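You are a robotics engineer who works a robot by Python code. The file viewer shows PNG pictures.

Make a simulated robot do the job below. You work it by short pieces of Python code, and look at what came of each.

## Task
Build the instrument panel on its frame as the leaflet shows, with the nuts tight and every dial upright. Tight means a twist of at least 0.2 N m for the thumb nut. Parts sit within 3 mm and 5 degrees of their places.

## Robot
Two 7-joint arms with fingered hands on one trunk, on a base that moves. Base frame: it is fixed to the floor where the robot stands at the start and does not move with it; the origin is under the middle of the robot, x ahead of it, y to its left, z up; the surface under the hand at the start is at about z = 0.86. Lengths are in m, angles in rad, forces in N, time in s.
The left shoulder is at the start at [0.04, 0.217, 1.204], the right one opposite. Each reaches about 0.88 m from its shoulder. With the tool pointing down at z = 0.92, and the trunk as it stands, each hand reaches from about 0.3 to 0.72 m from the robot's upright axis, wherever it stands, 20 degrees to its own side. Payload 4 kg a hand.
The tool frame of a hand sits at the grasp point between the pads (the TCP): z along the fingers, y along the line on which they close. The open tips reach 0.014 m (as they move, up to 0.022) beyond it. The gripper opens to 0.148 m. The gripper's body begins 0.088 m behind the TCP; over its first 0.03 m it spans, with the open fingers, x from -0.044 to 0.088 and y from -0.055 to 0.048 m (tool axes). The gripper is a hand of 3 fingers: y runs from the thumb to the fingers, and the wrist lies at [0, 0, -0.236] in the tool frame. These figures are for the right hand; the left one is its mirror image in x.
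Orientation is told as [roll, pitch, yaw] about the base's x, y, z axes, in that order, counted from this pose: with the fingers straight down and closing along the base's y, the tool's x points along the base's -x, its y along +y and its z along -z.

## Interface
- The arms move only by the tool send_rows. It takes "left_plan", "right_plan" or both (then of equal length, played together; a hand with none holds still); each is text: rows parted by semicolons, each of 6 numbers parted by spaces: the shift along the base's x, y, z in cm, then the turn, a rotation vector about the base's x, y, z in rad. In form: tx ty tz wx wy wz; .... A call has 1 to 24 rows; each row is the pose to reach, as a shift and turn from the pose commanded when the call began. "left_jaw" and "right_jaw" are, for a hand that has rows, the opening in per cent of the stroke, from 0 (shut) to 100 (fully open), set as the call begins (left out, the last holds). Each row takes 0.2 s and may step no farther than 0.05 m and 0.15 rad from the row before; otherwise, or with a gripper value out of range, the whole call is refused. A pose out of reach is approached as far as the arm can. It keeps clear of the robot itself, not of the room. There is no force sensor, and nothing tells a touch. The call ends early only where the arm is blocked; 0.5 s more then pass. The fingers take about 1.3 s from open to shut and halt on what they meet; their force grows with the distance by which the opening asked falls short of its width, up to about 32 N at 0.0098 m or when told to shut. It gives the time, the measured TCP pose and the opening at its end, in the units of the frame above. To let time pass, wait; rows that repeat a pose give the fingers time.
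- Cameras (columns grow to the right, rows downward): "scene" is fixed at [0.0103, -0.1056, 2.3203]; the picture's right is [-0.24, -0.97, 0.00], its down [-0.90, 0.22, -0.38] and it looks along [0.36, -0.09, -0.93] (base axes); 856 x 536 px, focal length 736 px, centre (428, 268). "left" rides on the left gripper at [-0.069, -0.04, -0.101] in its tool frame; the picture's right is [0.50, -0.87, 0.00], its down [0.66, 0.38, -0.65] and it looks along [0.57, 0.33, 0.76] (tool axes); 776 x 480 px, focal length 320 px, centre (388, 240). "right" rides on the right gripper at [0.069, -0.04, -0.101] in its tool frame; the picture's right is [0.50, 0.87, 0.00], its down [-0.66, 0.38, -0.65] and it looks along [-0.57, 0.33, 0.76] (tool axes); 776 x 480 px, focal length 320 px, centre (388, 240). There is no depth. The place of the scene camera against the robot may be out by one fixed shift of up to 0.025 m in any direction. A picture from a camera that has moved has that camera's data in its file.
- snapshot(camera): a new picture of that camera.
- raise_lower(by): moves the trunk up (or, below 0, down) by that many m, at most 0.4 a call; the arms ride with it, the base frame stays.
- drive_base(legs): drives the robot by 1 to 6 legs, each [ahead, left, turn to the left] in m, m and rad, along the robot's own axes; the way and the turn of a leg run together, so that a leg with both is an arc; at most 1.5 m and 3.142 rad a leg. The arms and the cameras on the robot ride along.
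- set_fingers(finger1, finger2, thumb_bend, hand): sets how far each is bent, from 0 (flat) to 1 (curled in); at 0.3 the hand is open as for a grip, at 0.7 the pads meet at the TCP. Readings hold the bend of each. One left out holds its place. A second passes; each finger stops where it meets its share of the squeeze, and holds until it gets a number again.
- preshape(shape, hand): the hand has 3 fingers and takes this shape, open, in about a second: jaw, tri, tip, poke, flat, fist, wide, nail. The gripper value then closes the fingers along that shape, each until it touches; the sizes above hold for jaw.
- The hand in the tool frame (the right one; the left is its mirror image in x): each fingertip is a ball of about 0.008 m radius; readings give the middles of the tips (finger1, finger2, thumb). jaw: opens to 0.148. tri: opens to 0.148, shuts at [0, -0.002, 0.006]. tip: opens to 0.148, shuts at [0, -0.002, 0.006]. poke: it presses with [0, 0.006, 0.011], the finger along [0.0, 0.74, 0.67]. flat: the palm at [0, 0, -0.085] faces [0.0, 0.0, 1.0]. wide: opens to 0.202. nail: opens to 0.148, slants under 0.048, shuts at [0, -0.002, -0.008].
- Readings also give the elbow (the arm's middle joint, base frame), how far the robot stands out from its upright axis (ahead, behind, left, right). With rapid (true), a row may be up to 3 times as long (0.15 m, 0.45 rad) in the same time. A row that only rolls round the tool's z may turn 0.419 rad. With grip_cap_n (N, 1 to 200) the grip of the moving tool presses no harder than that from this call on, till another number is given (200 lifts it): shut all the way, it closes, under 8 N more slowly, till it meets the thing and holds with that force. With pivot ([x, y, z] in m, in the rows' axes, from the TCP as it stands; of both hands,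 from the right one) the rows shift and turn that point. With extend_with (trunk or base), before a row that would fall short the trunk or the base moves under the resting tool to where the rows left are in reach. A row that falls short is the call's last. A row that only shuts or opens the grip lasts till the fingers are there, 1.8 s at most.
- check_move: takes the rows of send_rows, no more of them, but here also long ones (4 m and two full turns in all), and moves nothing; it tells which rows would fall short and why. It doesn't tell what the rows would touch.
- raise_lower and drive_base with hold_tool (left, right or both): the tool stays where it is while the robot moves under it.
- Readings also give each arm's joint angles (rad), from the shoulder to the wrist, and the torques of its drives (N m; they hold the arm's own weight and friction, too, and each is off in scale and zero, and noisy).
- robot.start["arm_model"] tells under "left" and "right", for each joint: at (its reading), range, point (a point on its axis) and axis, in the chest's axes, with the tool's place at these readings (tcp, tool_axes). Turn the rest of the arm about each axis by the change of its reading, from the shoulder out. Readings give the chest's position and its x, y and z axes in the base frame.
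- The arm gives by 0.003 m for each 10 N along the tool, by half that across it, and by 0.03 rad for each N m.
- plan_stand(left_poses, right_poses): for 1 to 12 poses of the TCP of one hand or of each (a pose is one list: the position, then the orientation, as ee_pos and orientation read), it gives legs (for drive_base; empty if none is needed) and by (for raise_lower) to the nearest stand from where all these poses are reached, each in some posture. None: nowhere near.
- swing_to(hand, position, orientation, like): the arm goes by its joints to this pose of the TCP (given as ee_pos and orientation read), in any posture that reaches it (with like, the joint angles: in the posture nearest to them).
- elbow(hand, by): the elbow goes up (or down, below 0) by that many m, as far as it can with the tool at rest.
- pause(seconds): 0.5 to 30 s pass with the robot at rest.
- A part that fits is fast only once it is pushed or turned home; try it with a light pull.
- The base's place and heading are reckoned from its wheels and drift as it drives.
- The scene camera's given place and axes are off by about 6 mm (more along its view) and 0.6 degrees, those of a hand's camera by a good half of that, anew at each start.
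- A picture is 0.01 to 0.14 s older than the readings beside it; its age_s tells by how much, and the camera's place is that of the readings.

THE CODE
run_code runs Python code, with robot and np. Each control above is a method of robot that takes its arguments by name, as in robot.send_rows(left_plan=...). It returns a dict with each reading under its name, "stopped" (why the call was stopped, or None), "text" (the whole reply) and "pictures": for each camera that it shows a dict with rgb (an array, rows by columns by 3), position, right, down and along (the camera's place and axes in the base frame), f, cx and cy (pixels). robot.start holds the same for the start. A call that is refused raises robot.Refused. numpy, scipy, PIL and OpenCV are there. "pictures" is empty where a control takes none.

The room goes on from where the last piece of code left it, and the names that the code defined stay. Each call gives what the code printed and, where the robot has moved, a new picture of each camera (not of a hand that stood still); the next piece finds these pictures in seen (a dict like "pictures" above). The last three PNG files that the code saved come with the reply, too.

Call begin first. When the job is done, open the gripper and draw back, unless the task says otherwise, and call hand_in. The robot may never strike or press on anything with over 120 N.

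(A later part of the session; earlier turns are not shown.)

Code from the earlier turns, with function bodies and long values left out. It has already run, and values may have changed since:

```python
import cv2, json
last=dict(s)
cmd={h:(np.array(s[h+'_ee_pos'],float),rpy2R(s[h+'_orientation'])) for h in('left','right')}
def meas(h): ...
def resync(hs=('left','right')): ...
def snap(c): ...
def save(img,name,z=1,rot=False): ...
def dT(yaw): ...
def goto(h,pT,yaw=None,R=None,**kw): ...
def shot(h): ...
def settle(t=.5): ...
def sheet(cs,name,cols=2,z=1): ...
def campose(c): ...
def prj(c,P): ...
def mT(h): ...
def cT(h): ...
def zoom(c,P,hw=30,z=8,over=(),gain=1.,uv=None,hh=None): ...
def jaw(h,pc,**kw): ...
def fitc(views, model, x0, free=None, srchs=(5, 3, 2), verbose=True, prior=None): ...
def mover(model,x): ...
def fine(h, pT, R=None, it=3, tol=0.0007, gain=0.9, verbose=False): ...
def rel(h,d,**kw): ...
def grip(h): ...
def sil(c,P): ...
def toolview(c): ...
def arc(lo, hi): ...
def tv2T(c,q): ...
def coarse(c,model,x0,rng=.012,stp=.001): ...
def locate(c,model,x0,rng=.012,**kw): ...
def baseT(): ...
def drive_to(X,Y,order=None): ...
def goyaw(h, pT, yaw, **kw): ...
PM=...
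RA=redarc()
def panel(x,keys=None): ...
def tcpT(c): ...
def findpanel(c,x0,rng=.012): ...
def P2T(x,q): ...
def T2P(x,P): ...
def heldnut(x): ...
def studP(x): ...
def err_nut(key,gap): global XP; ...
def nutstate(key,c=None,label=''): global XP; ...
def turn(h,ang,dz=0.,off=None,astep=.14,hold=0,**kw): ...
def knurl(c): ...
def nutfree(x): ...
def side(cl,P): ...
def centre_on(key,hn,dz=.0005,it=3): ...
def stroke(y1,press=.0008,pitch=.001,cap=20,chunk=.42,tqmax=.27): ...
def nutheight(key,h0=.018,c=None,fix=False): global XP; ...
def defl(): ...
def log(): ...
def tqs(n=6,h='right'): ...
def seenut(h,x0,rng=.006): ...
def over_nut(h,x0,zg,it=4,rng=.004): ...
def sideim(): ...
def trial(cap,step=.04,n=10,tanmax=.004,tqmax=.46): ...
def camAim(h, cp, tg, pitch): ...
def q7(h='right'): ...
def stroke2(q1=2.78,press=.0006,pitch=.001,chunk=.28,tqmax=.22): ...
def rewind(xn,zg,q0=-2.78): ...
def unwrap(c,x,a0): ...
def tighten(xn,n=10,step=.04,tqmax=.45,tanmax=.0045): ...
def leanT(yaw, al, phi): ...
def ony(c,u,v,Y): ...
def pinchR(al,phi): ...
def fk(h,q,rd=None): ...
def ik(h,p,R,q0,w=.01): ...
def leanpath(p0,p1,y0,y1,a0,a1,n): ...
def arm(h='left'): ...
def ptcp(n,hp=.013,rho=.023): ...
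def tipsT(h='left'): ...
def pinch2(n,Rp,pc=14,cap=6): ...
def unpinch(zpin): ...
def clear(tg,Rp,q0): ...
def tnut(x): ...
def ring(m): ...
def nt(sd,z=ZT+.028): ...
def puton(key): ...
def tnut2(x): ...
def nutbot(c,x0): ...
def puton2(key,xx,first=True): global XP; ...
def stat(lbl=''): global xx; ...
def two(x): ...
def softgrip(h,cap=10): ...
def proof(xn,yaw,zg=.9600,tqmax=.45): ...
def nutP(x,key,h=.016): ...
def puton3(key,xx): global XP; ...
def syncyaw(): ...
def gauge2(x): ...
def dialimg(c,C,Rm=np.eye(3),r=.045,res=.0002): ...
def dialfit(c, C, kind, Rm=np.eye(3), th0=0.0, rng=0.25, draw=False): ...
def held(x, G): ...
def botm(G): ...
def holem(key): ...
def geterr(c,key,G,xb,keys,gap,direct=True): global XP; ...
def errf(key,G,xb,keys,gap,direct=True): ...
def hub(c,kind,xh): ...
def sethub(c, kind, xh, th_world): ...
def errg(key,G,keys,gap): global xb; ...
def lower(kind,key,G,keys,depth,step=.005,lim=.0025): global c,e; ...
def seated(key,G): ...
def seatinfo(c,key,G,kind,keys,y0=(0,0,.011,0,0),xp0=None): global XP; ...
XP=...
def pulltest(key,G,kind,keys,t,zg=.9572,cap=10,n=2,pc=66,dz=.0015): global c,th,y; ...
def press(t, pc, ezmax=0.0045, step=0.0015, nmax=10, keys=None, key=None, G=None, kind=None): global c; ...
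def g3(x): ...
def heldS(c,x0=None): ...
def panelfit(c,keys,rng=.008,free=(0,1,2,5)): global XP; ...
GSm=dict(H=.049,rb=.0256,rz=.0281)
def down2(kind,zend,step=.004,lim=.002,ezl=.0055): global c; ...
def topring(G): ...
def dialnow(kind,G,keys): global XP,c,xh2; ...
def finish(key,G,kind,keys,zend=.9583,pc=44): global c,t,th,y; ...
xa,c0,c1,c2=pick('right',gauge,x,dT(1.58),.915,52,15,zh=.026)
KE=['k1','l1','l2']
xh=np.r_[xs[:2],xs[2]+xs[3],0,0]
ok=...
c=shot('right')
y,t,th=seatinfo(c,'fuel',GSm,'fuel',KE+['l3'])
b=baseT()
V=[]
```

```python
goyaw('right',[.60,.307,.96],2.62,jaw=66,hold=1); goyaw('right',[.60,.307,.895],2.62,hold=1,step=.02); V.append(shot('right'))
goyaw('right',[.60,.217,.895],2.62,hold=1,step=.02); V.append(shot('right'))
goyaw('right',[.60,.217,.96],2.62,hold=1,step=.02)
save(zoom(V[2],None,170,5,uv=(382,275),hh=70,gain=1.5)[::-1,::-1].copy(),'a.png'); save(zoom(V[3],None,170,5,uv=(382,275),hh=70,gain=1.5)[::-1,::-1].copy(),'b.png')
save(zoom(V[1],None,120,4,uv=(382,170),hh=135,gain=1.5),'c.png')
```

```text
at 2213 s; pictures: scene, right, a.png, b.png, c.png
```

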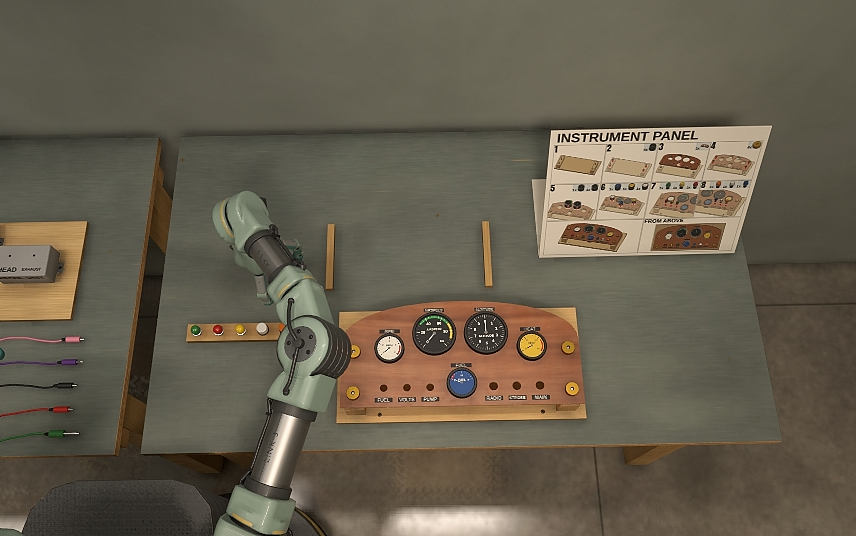

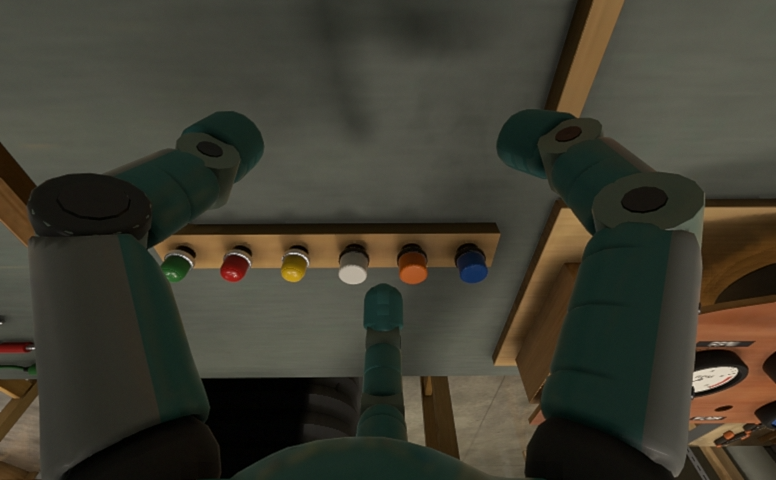

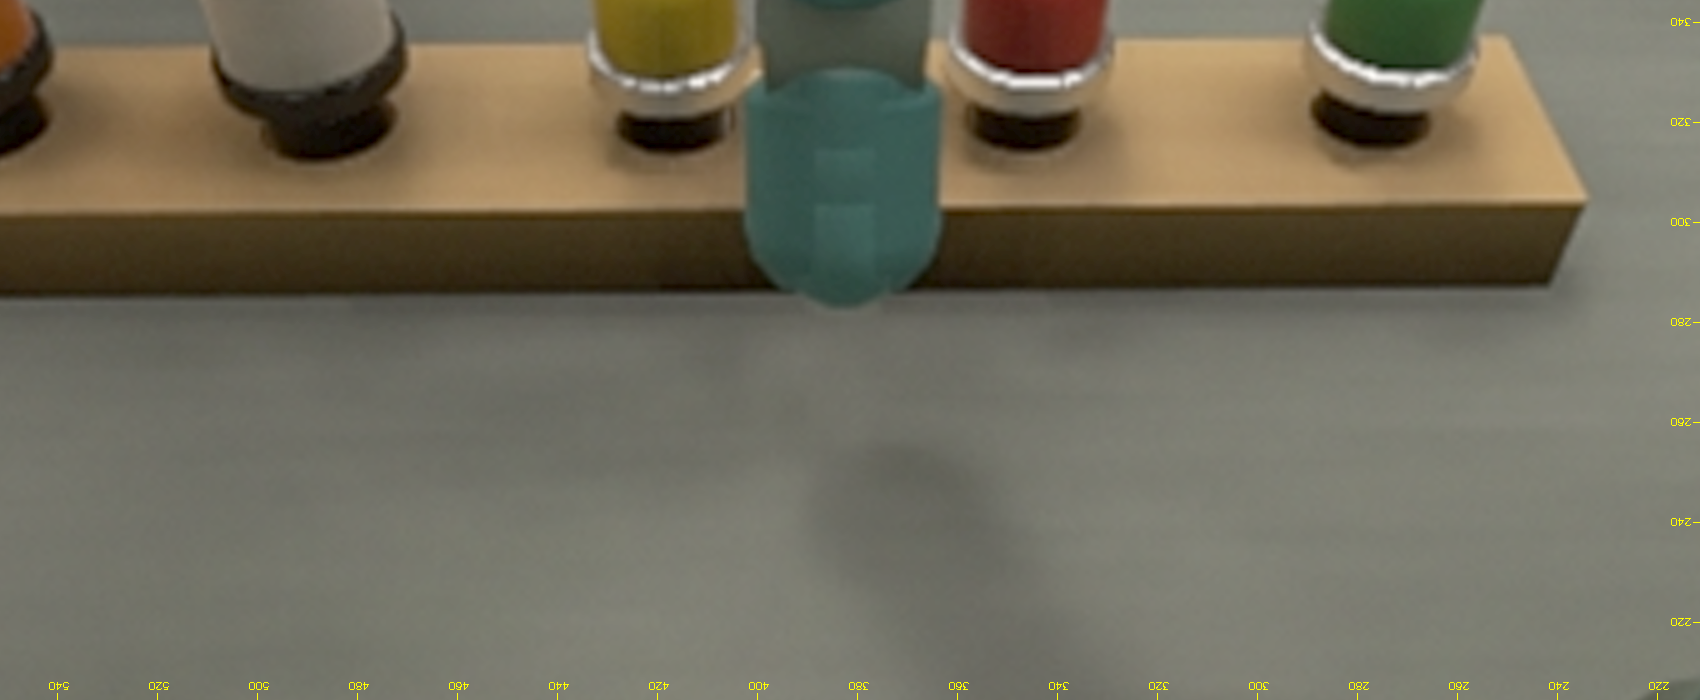

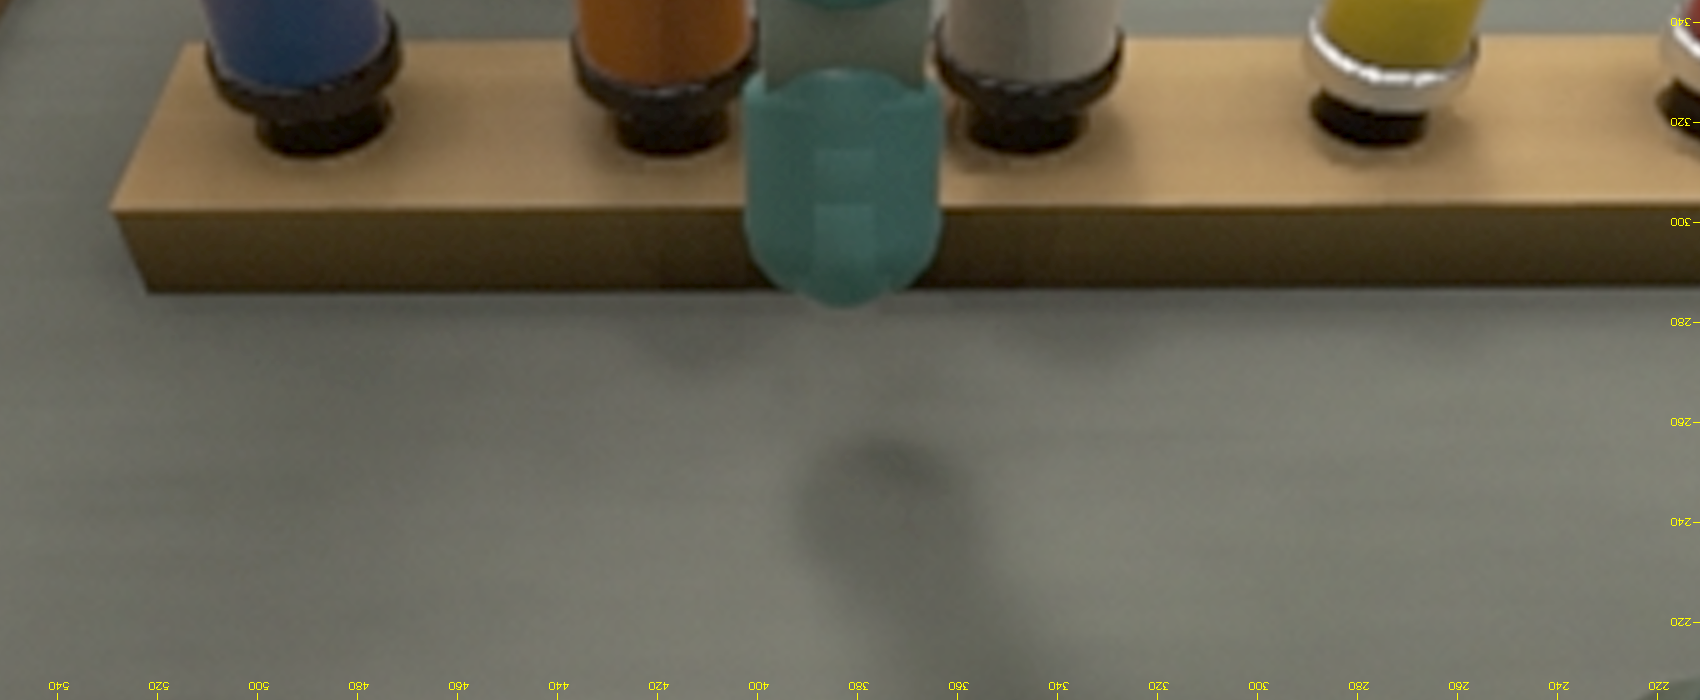

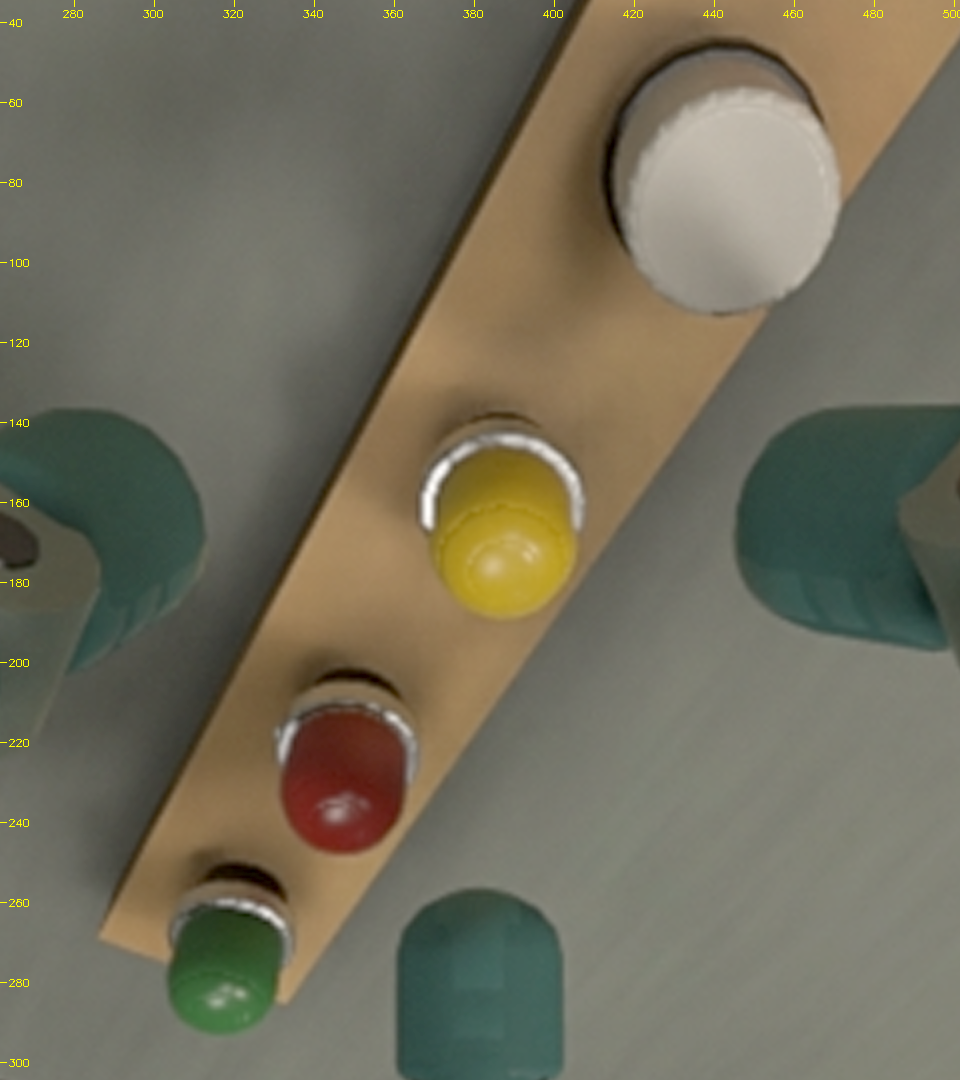

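```python
def vrect(c,X,Y0,Y1,Z0,Z1,res=.0001,gain=1.5):
    Y=np.arange(Y0,Y1,res); Z=np.arange(Z1,Z0,-res)
    P=np.stack(np.broadcast_arrays(X,Y[None,:],Z[:,None]),-1); uv=prj(c,P).astype(np.float32)
    im=cv2.remap(c['rgb'],uv[...,0],uv[...,1],cv2.INTER_CUBIC); im=(255*(im/255.)**(1/gain)).astype(np.uint8)
    for z in np.arange(np.ceil(Z0*200)/200,Z1,.005):
        j=int((Z1-z)/res); cv2.line(im,(0,j),(14,j),(0,255,255),1); cv2.putText(im,'%.0f'%(z*1e3),(16,j+4),0,.4,(0,255,255),1)
    for y in np.arange(np.ceil(Y0*100)/100,Y1,.01):
        j=int((y-Y0)/res); cv2.line(im,(j,0),(j,10),(0,255,255),1); cv2.putText(im,'%.0f'%(y*1e3),(j-12,22),0,.4,(0,255,255),1)
    return im
print(tcpT(V[2])[0],campose(V[2])[0])
sheet([vrect(V[2],.504,.22,.40,.85,.92),vrect(V[3],.504,.13,.31,.85,.92)],'a.png',1)
```

```text
[0.6002 0.3081 0.8955] [0.6766 0.3065 0.9962]
at 2213 s; pictures: a.png
```

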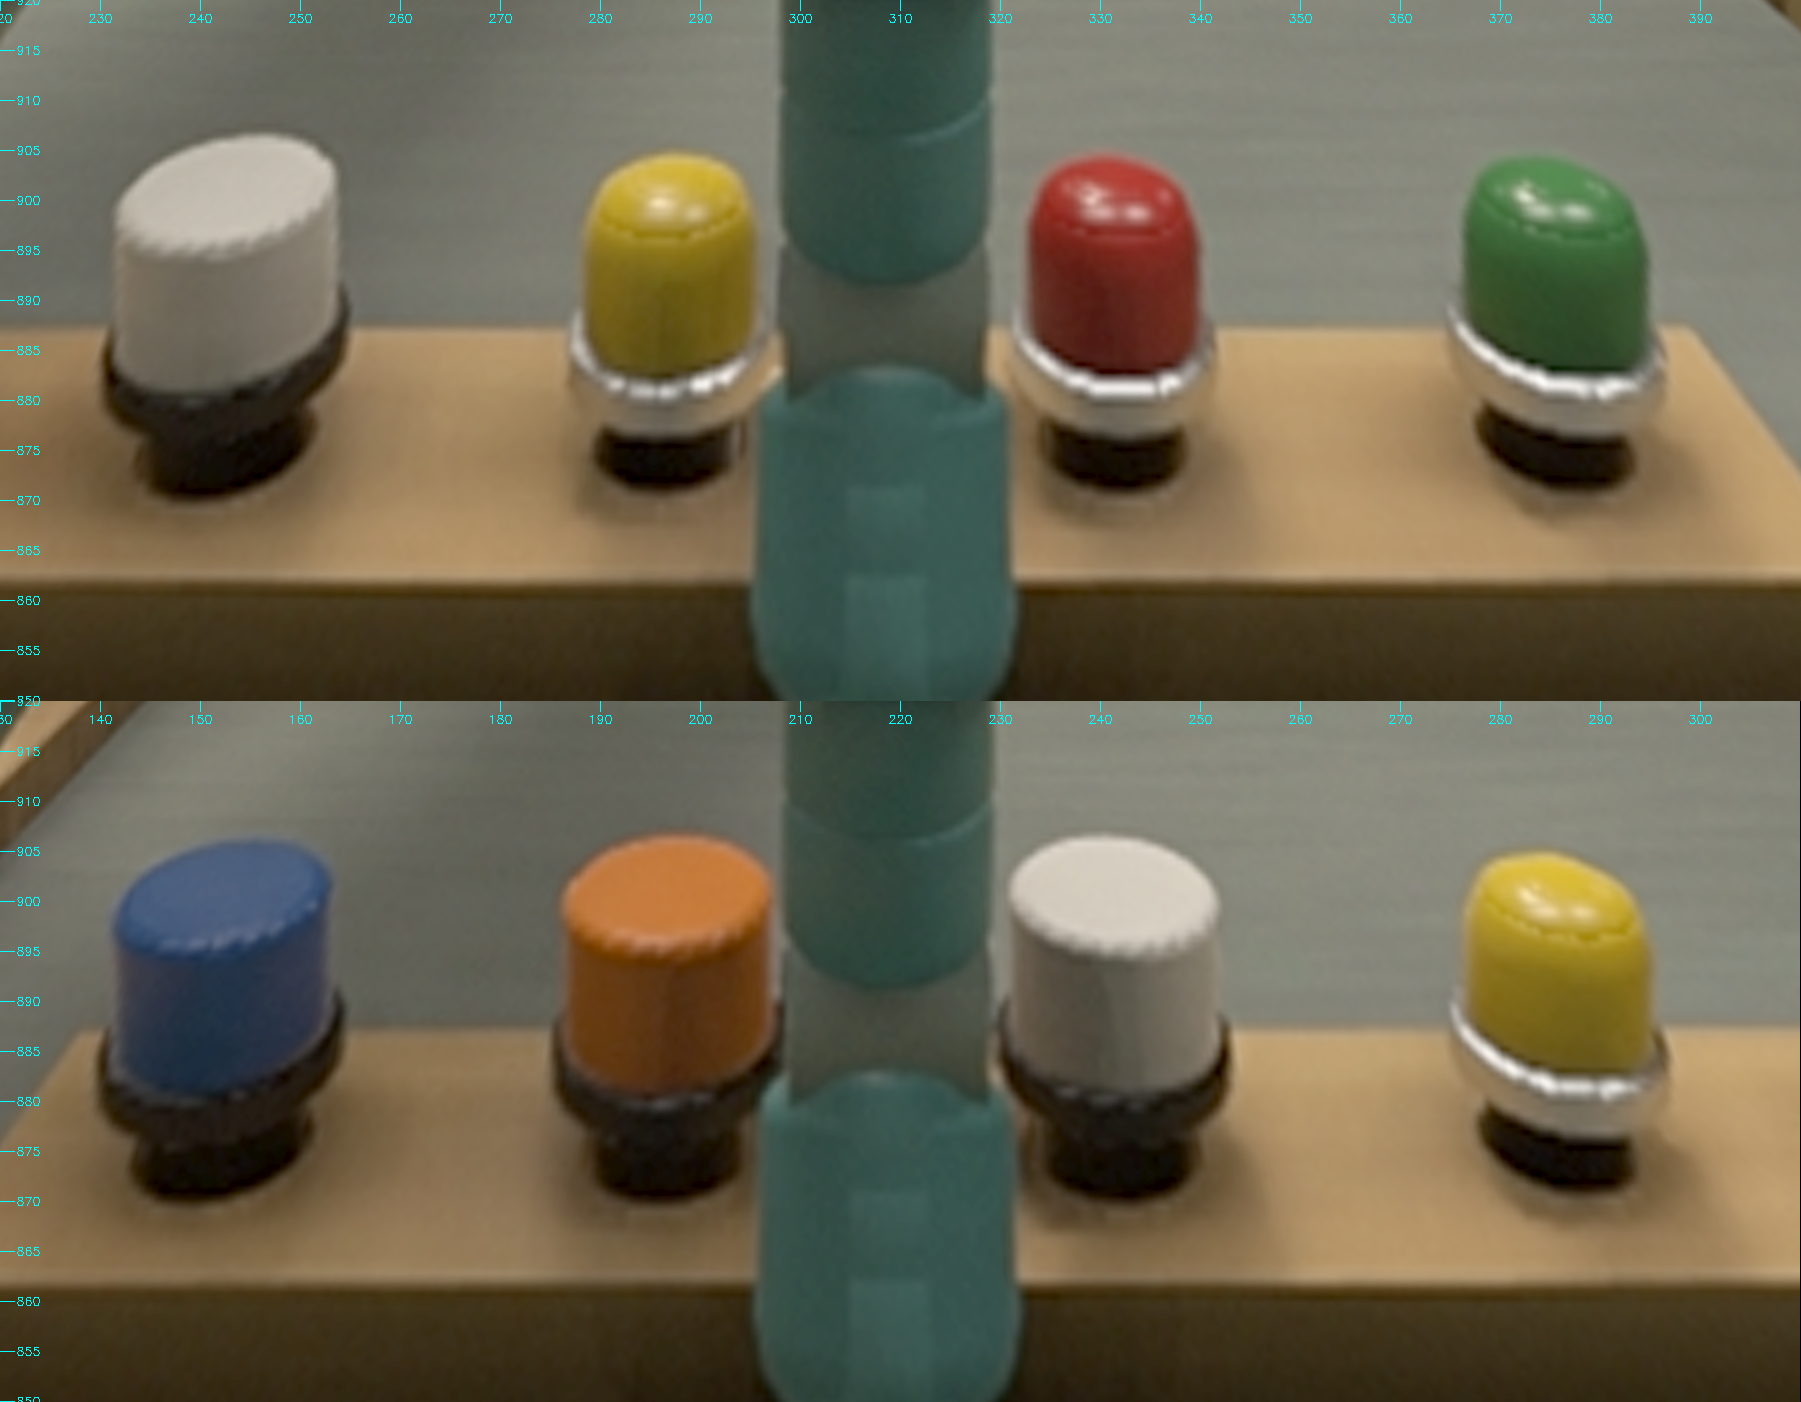

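```python
sc=snap('scene'); save(zoom(sc,None,110,8,uv=(650,218),hh=42,gain=1.2),'a.png')
import glob,os
print(sorted(glob.glob('*.png'),key=os.path.getmtime))
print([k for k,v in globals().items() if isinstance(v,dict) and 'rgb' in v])
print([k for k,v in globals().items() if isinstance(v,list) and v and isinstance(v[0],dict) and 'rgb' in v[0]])
```

```text
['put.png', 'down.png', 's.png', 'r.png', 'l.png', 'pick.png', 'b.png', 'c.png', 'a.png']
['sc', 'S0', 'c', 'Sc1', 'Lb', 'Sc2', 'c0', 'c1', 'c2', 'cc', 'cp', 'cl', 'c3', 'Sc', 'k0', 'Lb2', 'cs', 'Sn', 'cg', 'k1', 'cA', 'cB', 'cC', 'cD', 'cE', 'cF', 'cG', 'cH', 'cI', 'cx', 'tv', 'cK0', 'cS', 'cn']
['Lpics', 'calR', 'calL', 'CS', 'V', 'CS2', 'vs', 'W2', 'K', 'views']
at 2213 s; pictures: a.png
```

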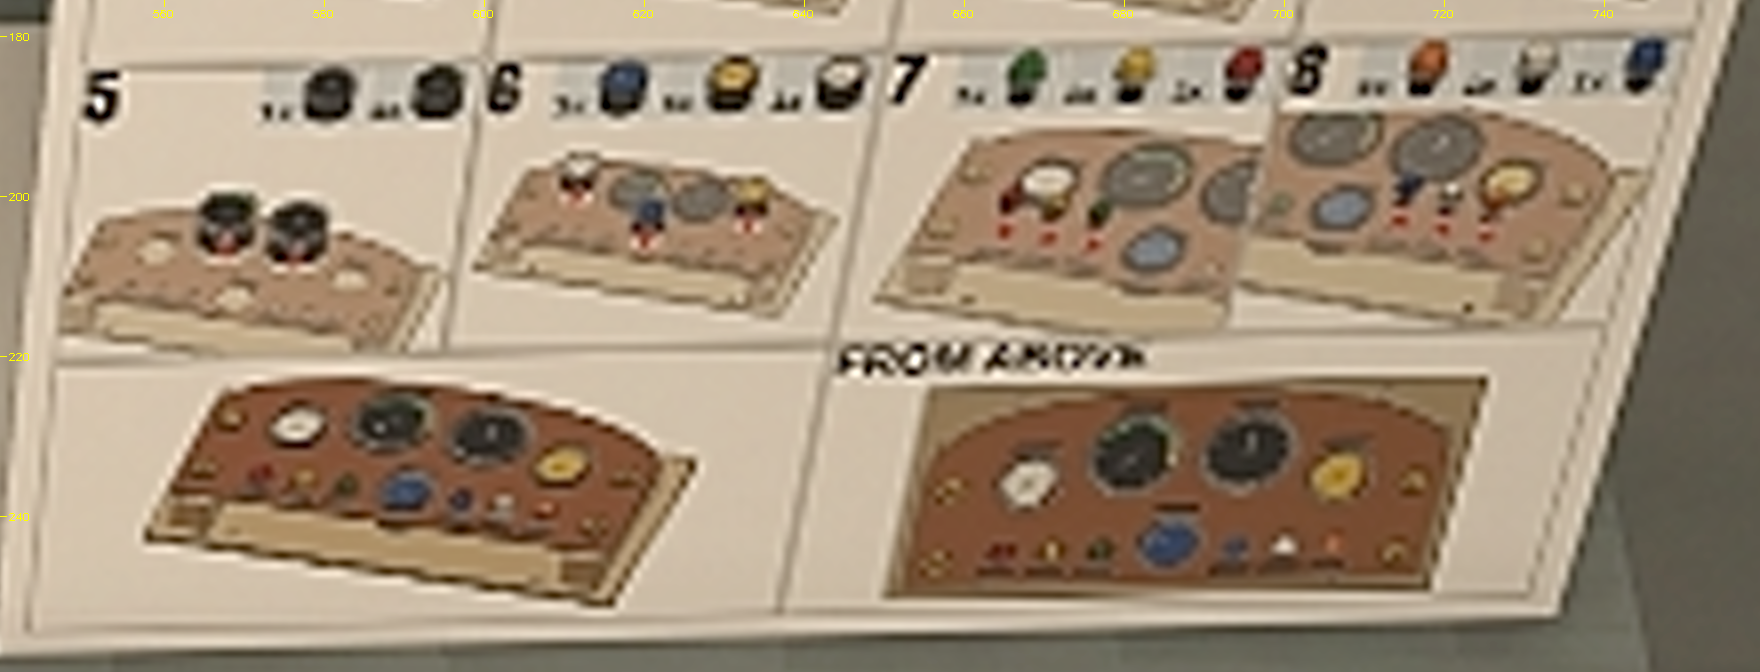

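```python
def lampm(x):
    # x,y, zrack, zfb, rflange, rlens, rhole, zlensbase, ztop, rtop
    C=lambda z:[x[0],x[1],z]
    return [(C(x[2]),x[6],'rgb',0,arc(.75,1.1)),(C(x[7]),x[5],'rgb',0,arc(.5,1.1)),(C(x[8]),x[9],'rgb',0,arc(-1.1,-.4))]+[(C(x[7]+z),x[5],'rgb',0,sil) for z in(.006,.008,.010)]+[(C(x[3]),x[4],'rgb',0,arc(.55,1.1))]
LP=np.array([.504,.3315,.8762,.8828,.0100,.0085,.0070,.8872,.9015,.0062])
KP=np.array([.504,.2415,.8762,.8828,.0115,.0103,.0079,.8868,.9005,.0098])
cur=shot('right')
xl=fitc([V[0],V[1],V[2],cur],lampm,LP,free=[0,1],srchs=(4,3,2)); xl=fitc([V[0],V[1],V[2],cur],lampm,xl,free=[0,1,2,3,5,7,8],srchs=(2,1.5,1.5))
xk=fitc([V[0],V[1],V[2],V[3],cur],lampm,KP,free=[0,1],srchs=(4,3,2)); xk=fitc([V[0],V[1],V[2],V[3],cur],lampm,xk,free=[0,1,2,3,5,7,8],srchs=(2,1.5,1.5))
sheet([zoom(v,[x[0],x[1],.888],36,6,mover(lampm,x),gain=1.5) for x in(xl,xk) for v in (V[0],V[1],V[2],cur)],'a.png',4)
```

```text
fit [0.5025 0.3311 0.8762 0.8828 0.01   0.0085 0.007  0.8872 0.9015 0.0062] n 340 med 0.55 in 0.59
fit [0.5017 0.3317 0.8745 0.8821 0.01   0.0087 0.007  0.8861 0.8999 0.0062] n 328 med 0.39 in 0.70
fit [0.5024 0.2416 0.8762 0.8828 0.0115 0.0103 0.0079 0.8868 0.9005 0.0098] n 373 med 0.61 in 0.56
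fit [0.5018 0.2417 0.8739 0.8821 0.0115 0.0106 0.0079 0.8863 0.9002 0.0098] n 391 med 0.37 in 0.71
at 2213 s; pictures: a.png
```

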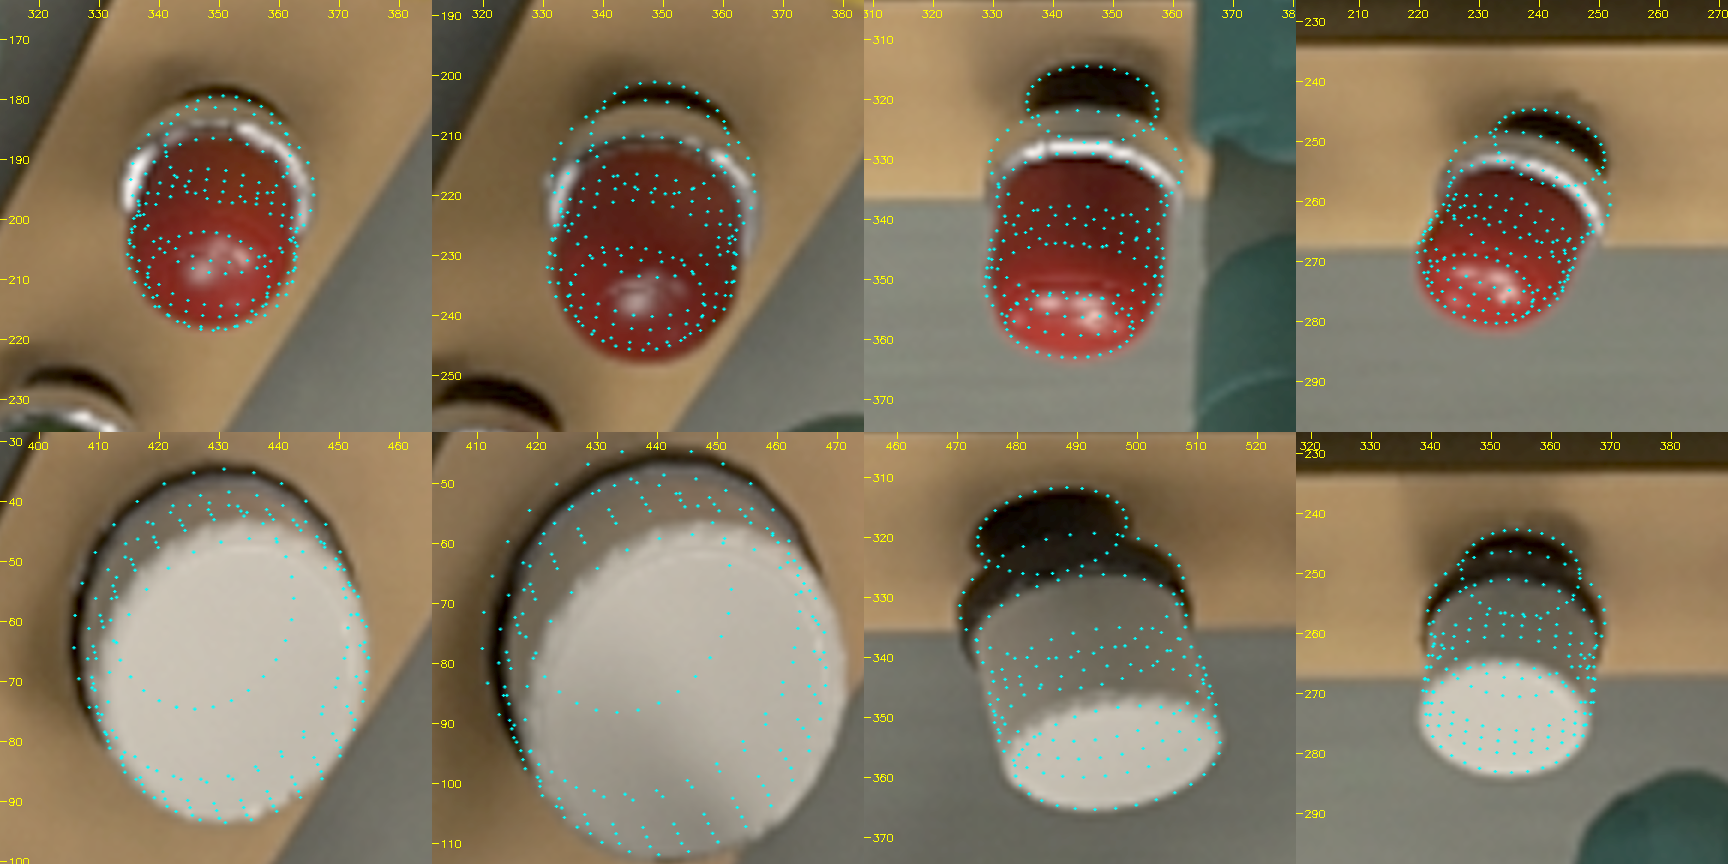

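```python
LP=np.array([.502,.3315,.8743,.8821,.0100,.0086,.0070,.8862,.9003,.0064])
KP=np.array([.502,.2415,.8741,.8821,.0115,.0105,.0079,.8863,.9002,.0098])
def approach(P,xy,pc,zg=.8995,yaw=1.571):
    x=P.copy(); x[:2]=xy
    goyaw('right',[xy[0],xy[1],.945],yaw,jaw=pc,hold=1)
    c=shot('right'); x=locate(c,lampm,x,.012)
    goto('right',[x[0],x[1],.924],step=.012,hold=1); fine('right',[x[0],x[1],.924],dT(yaw),it=2)
    c=shot('right'); x=locate(c,lampm,x,.003); ch=c; x1=x.copy(); assert fitc.info[2]>.45
    tg=np.array([x[0],x[1],zg]); rel('right',tg-mT('right')[0],step=.008,hold=1); print('fine',fine('right',tg,it=3,tol=.0008)*1e3)
    c=shot('right'); x=fitc([c],lampm,x,free=[0,1],srchs=(3,2)); print('rel',np.round((x[:2]-tcpT(c)[0][:2])*1e3,1),'z',tcpT(c)[0][2])
    sheet([zoom(ch,[x1[0],x1[1],.888],50,7,mover(lampm,x1),gain=1.5),zoom(c,[x[0],x[1],.888],50,7,mover(lampm,x),gain=1.5)],'a.png')
    return x,c
x,c0=approach(LP,(.502,.3315),21)
```

```text
fit [0.5026 0.3313 0.8743 0.8821 0.01   0.0086 0.007  0.8862 0.9003 0.0064] n 73 med 0.29 in 0.79
fit [0.502  0.3328 0.8743 0.8821 0.01   0.0086 0.007  0.8862 0.9003 0.0064] n 85 med 0.53 in 0.75
fine [-0.2808  0.3047  0.6   ]
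fit [0.5011 0.3326 0.8743 0.8821 0.01   0.0086 0.007  0.8862 0.9003 0.0064] n 57 med 0.71 in 0.47
rel [-0.6 -0.5] z 0.9001
at 2221 s; pictures: scene, right, a.png
```

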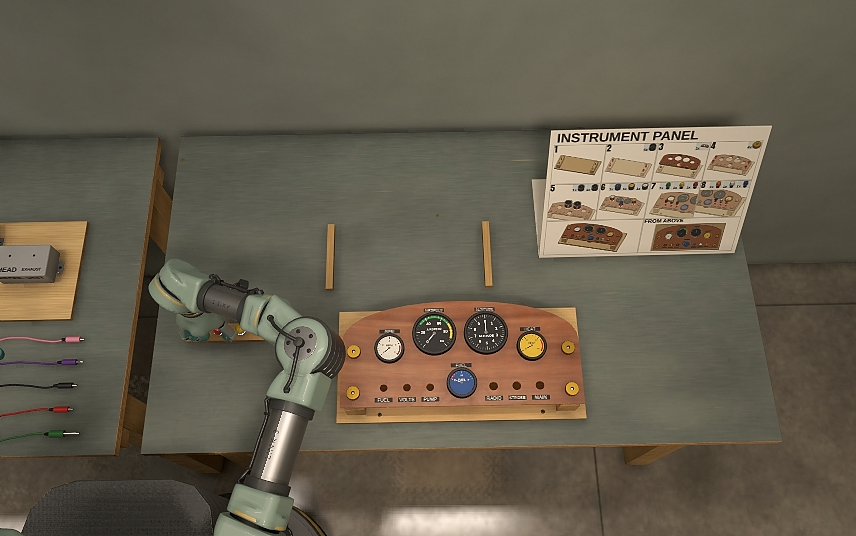

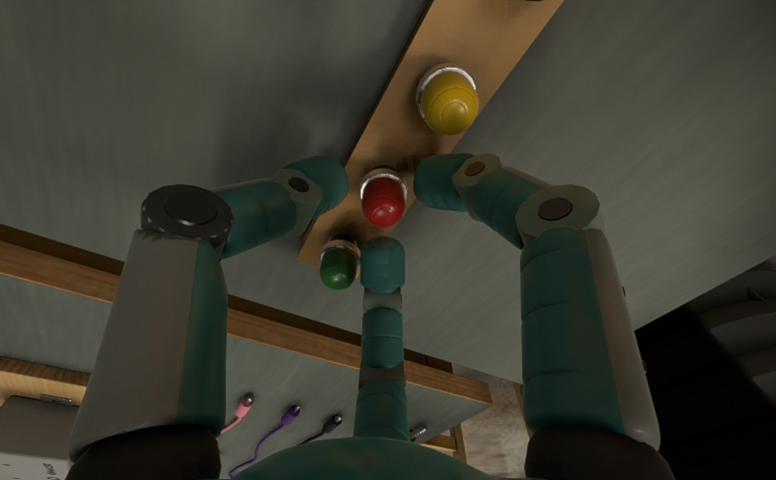

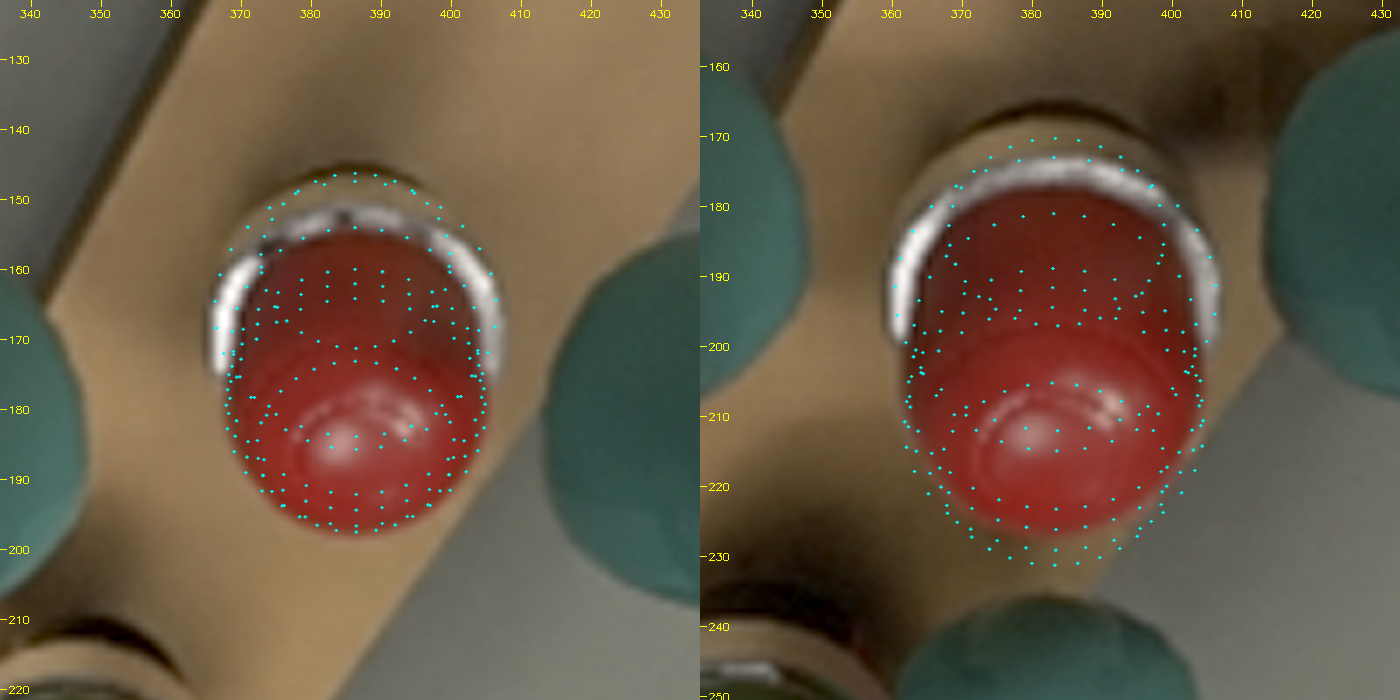

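```python
RK={'green':(.045,LP),'red':(0,LP),'yellow':(-.045,LP),'white':(-.09,KP),'orange':(-.135,KP),'blue':(-.18,KP)}
def rackm(x,keys):
    o=[]
    for k in keys:
        b,P=RK[k]; p=P.copy(); p[0]=x[0]-b*np.sin(x[3])*x[4]; p[1]=x[1]+b*np.cos(x[3])*x[4]; p[[2,3,7,8]]+=x[2]; o+=lampm(p)
    return o
for v in (V[2],V[3],cur): 
    xr=fitc([v],lambda x:rackm(x,['green','red','yellow','white','orange','blue']),[.502,.3315,0,0,1],free=[0,1,3,4],srchs=(3,2,1.5))
xr=fitc([V[0],V[1],V[2],V[3],cur],lambda x:rackm(x,['green','red','yellow','white']),xr,free=[0,1,2,3,4],srchs=(3,2,1.5))
XR=xr.copy(); ks=['green','red','yellow']
x0=coarse(c0,lambda x:rackm(x,ks),XR,.005,.0005); xr=fitc([c0],lambda x:rackm(x,ks),x0,free=[0,1,2,3],srchs=(3,2,1.5)); print(xr[:2]-tcpT(c0)[0][:2])
save(zoom(c0,None,90,5,mover(lambda x:rackm(x,ks),xr),uv=(395,175),hh=125,gain=1.5),'a.png')
```

```text
fit [ 0.5021  0.3315  0.     -0.001   0.996 ] n 417 med 0.19 in 0.91
fit [0.502  0.3314 0.     0.0003 0.9981] n 420 med 0.21 in 0.83
fit [0.5012 0.3319 0.     0.0031 0.9995] n 509 med 0.27 in 0.92
fit [ 0.5013  0.3318 -0.0004 -0.0006  1.0014] n 1542 med 0.43 in 0.68
fit [ 0.5019  0.3308 -0.0008 -0.0105  1.0014] n 222 med 0.47 in 0.64
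[ 0.0001 -0.0023]
at 2221 s; pictures: a.png
```

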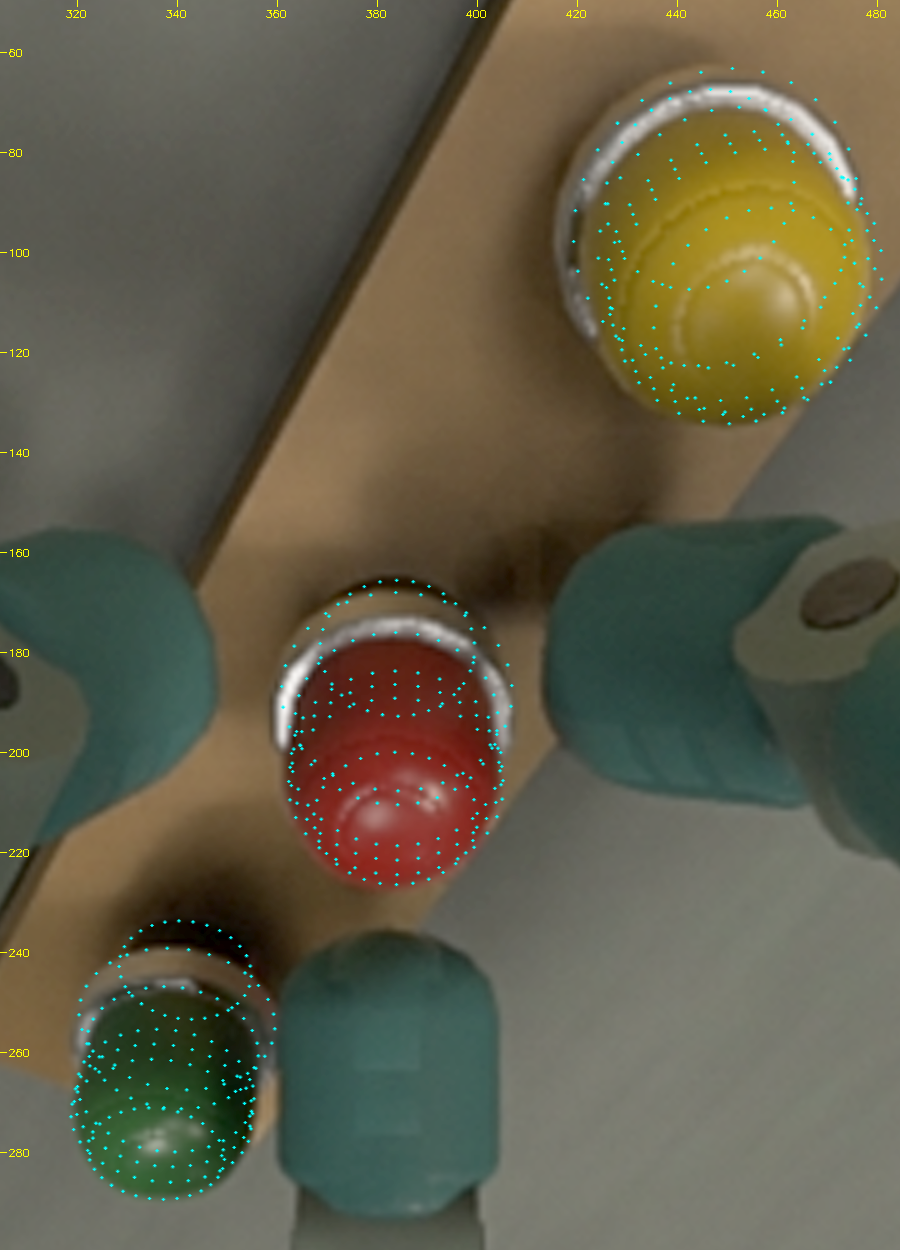

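```python
def recentre(ks,key,it=3):
    global xr,c0
    for k in range(it):
        c0=shot('right'); x0=coarse(c0,lambda x:rackm(x,[key]),xr,.004,.0005); xr=fitc([c0],lambda x:rackm(x,[key]),x0,free=[0,1],srchs=(2,1.5),verbose=False)
        p=np.array(rackm(xr,[key])[0][0][:2]); e=p-tv2T(c0,[-.0005,.0002,0])[:2]; print('e',np.round(e*1e3,1),np.round(fitc.info,2))
        if np.linalg.norm(e)<.0008 or k==it-1: break
        rel('right',np.r_[e*.9,0],hold=1)
def extract(cap=10):
    global c1,c2
    jaw('right',0,grip_cap_n=7); jaw('right',0,grip_cap_n=cap); settle(); c1=shot('right'); grip('right')
    for k in range(4):
        rel('right',[0,0,.005],step=.0025,hold=1); print('ez %.1f'%((meas('right')[0]-cmd['right'][0])[2]*1e3),last['right_width'],np.round(last['right_joint torques'][:3],1))
    rel('right',[0,0,.025],step=.008,hold=1); c2=shot('right'); grip('right')
    sheet([zoom(c,None,45,6,uv=(382,182),hh=60,gain=1.6) for c in(c0,c1,c2)],'a.png',3)
recentre(ks,'red'); extract()
```

```text
e [ 0.5 -1.6] [83.    0.44  0.64]
e [-0.9  0.1] [80.    0.58  0.56]
e [-0.1  0.7] [75.    0.8   0.43]
right w 0.0149 bend [0.67, 0.67, 0.66] tips [[0.0126, 0.0083, 0.0049], [-0.0132, 0.0071, 0.0047], [-0.0004, -0.0135, 0.0041]]
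ez 0.6 0.0149 [15.8 -0.9  7. ]
ez 0.6 0.015 [15.8 -0.9  7.2]
ez 0.6 0.015 [15.8  0.1  7.2]
ez 0.2 0.015 [15.8 -0.   7.3]
right w 0.015 bend [0.67, 0.67, 0.66] tips [[0.0126, 0.0083, 0.0049], [-0.0132, 0.0071, 0.0047], [-0.0004, -0.0135, 0.0041]]
at 2229 s; pictures: scene, right, a.png
```

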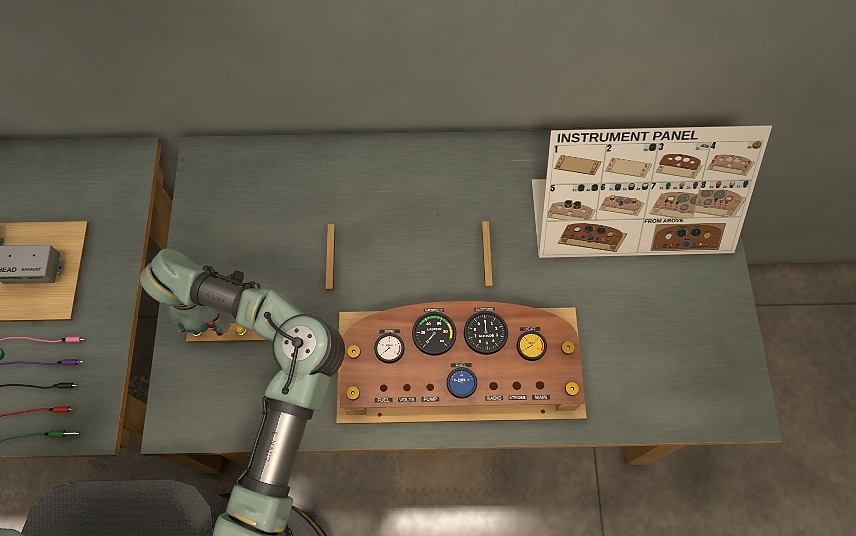

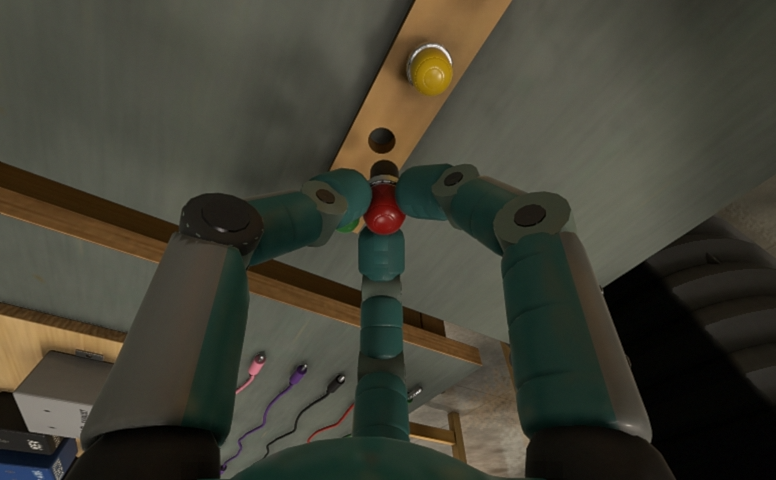

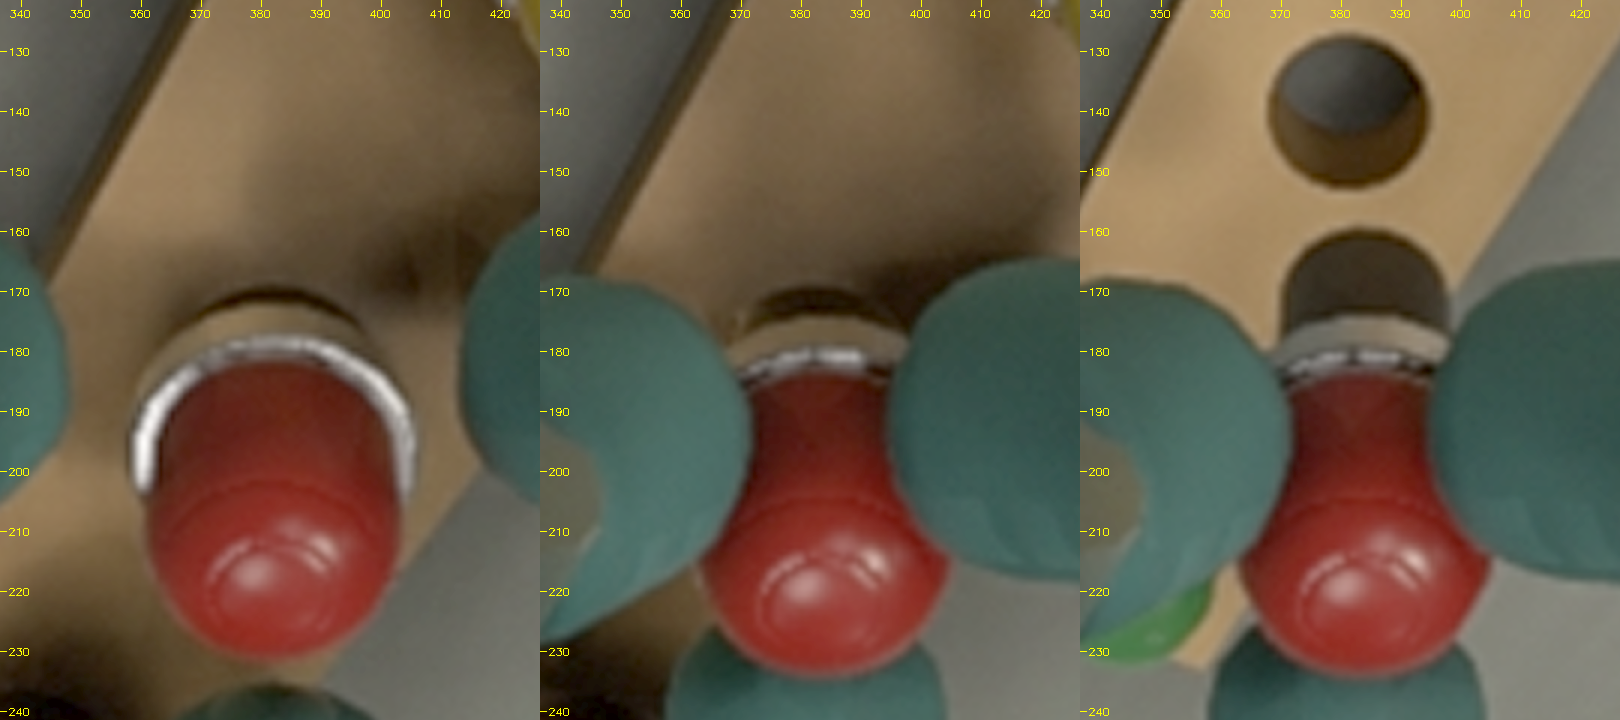

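```python
def heldL(P):
    def m(x):
        # x,y (at grip level), z of flange bottom, stem length, stem r, tilt x, tilt y  (tool view)
        C=lambda z:[x[0]+x[5]*(z-.011),x[1]+x[6]*(z-.011),x[2]+z]; h=P-P[3]
        return [(C(h[7]),P[5],'rgb',0,arc(.85,1.1)),(C(h[8]),P[9],'rgb',0,arc(-1.1,-.2)),(C(0),P[4],'rgb',0,arc(.87,1.1)),(C(-x[3]),x[4],'rgb',0,arc(.05,1.1)),(C(-x[3]+.003),x[4],'rgb',0,sil)]
    return m
zf=.8821-tcpT(c1)[0][2]; print(zf,tcpT(c1)[0],tcpT(c2)[0])
tv=toolview(c2); xL=fitc([tv],heldL(LP),[0,0,zf,.0205,.0064,0,0],free=[0,1,3,4],srchs=(3,2,1.5))
xL2=fitc([tv],heldL(LP),xL,free=[0,1,3,4,5,6],srchs=(2,1.5),prior=lambda x:[(x[3]-.0213)*1e4])
hm=lambda x:[(np.array(x[:3]),x[3],'rgb',0,RA)]
hh=fitc([c2],hm,[.502,.332,.8743,.007],free=[0,1,3],srchs=(5,3,2)); print('hole-tcp',hh[:2]-tcpT(c2)[0][:2],'lamp-tcp',tv2T(c2,xL[:3])[:2]-tcpT(c2)[0][:2])
print('tips',np.array(last['right_fingertips']).mean(0))
save(zoom(tv,None,45,8,mover(heldL(LP),xL),uv=(382,182),hh=60,gain=1.6),'a.png')
```

```text
-0.01760000000000006 [0.5027 0.3316 0.8997] [0.5012 0.3309 0.9448]
fit [-0.0003  0.0009 -0.0176  0.0197  0.0067  0.      0.    ] n 66 med 0.11 in 0.68
fit [ 0.0001  0.0014 -0.0176  0.0176  0.0066  0.0502  0.0379] n 75 med 0.14 in 0.84
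fit [0.5024 0.3303 0.8743 0.0076] n 30 med 0.03 in 1.00
hole-tcp [ 0.0012 -0.0007] lamp-tcp [-0.0009 -0.0003]
tips [-0.0003  0.0006  0.0046]
at 2229 s; pictures: a.png
```

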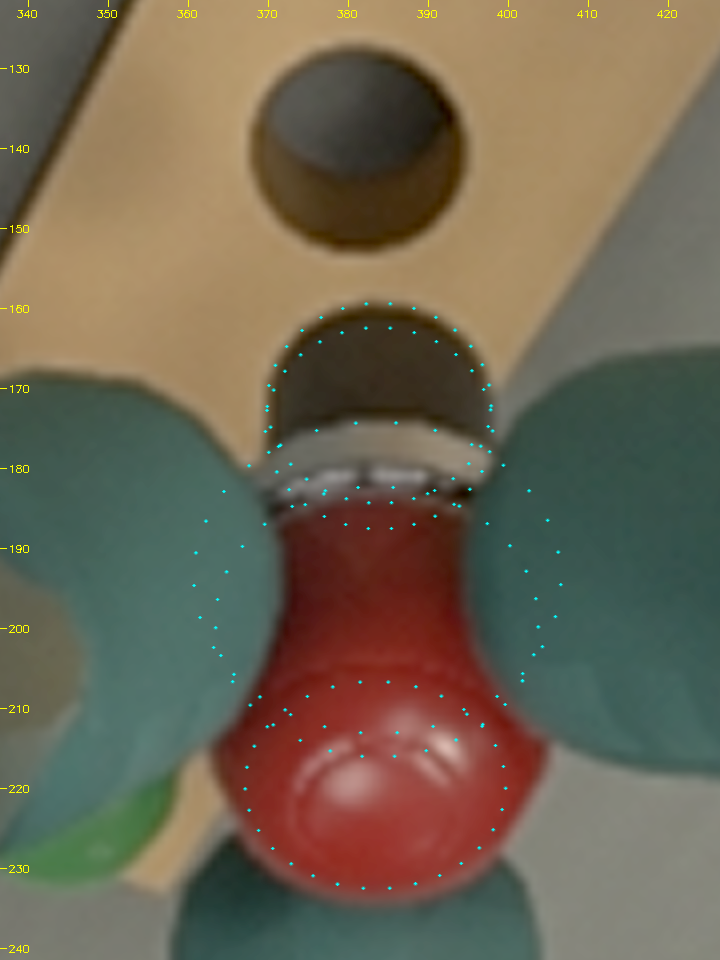

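```python
def carry(key,bx=-.065):
    global c
    rel('right',[0,0,1.02-cT('right')[2]],step=.025)
    b=baseT(); goyaw('right',[b[0]+.433,b[1]-.15,1.02],1.571,step=.03)
    ho=P2T(XP,[*PM[key][:2],0]); drive_to(bx,ho[1]+.15); resync(); syncyaw()
    goyaw('right',[ho[0],ho[1],1.005],1.571,step=.02,hold=1); fine('right',[ho[0],ho[1],1.003],dT(1.571),it=2)
    c=shot('right'); grip('right')
    save(zoom(c,None,388,2,mover(lambda x:panel(x),XP),uv=(388,240),hh=240,gain=1.3),'a.png')
XP[:]=[0.356,-0.157,0.9415,0,0,0.008]
carry('l1')
```

```text
base [-0.0295, 0.1491, -0.234] T [-0.0623  0.1386] -0.4072124060612635
right w 0.015 bend [0.66, 0.67, 0.66] tips [[0.0126, 0.0083, 0.0049], [-0.0127, 0.0064, 0.005], [-0.0004, -0.0135, 0.0041]]
at 2236 s; pictures: scene, right, left, a.png
```

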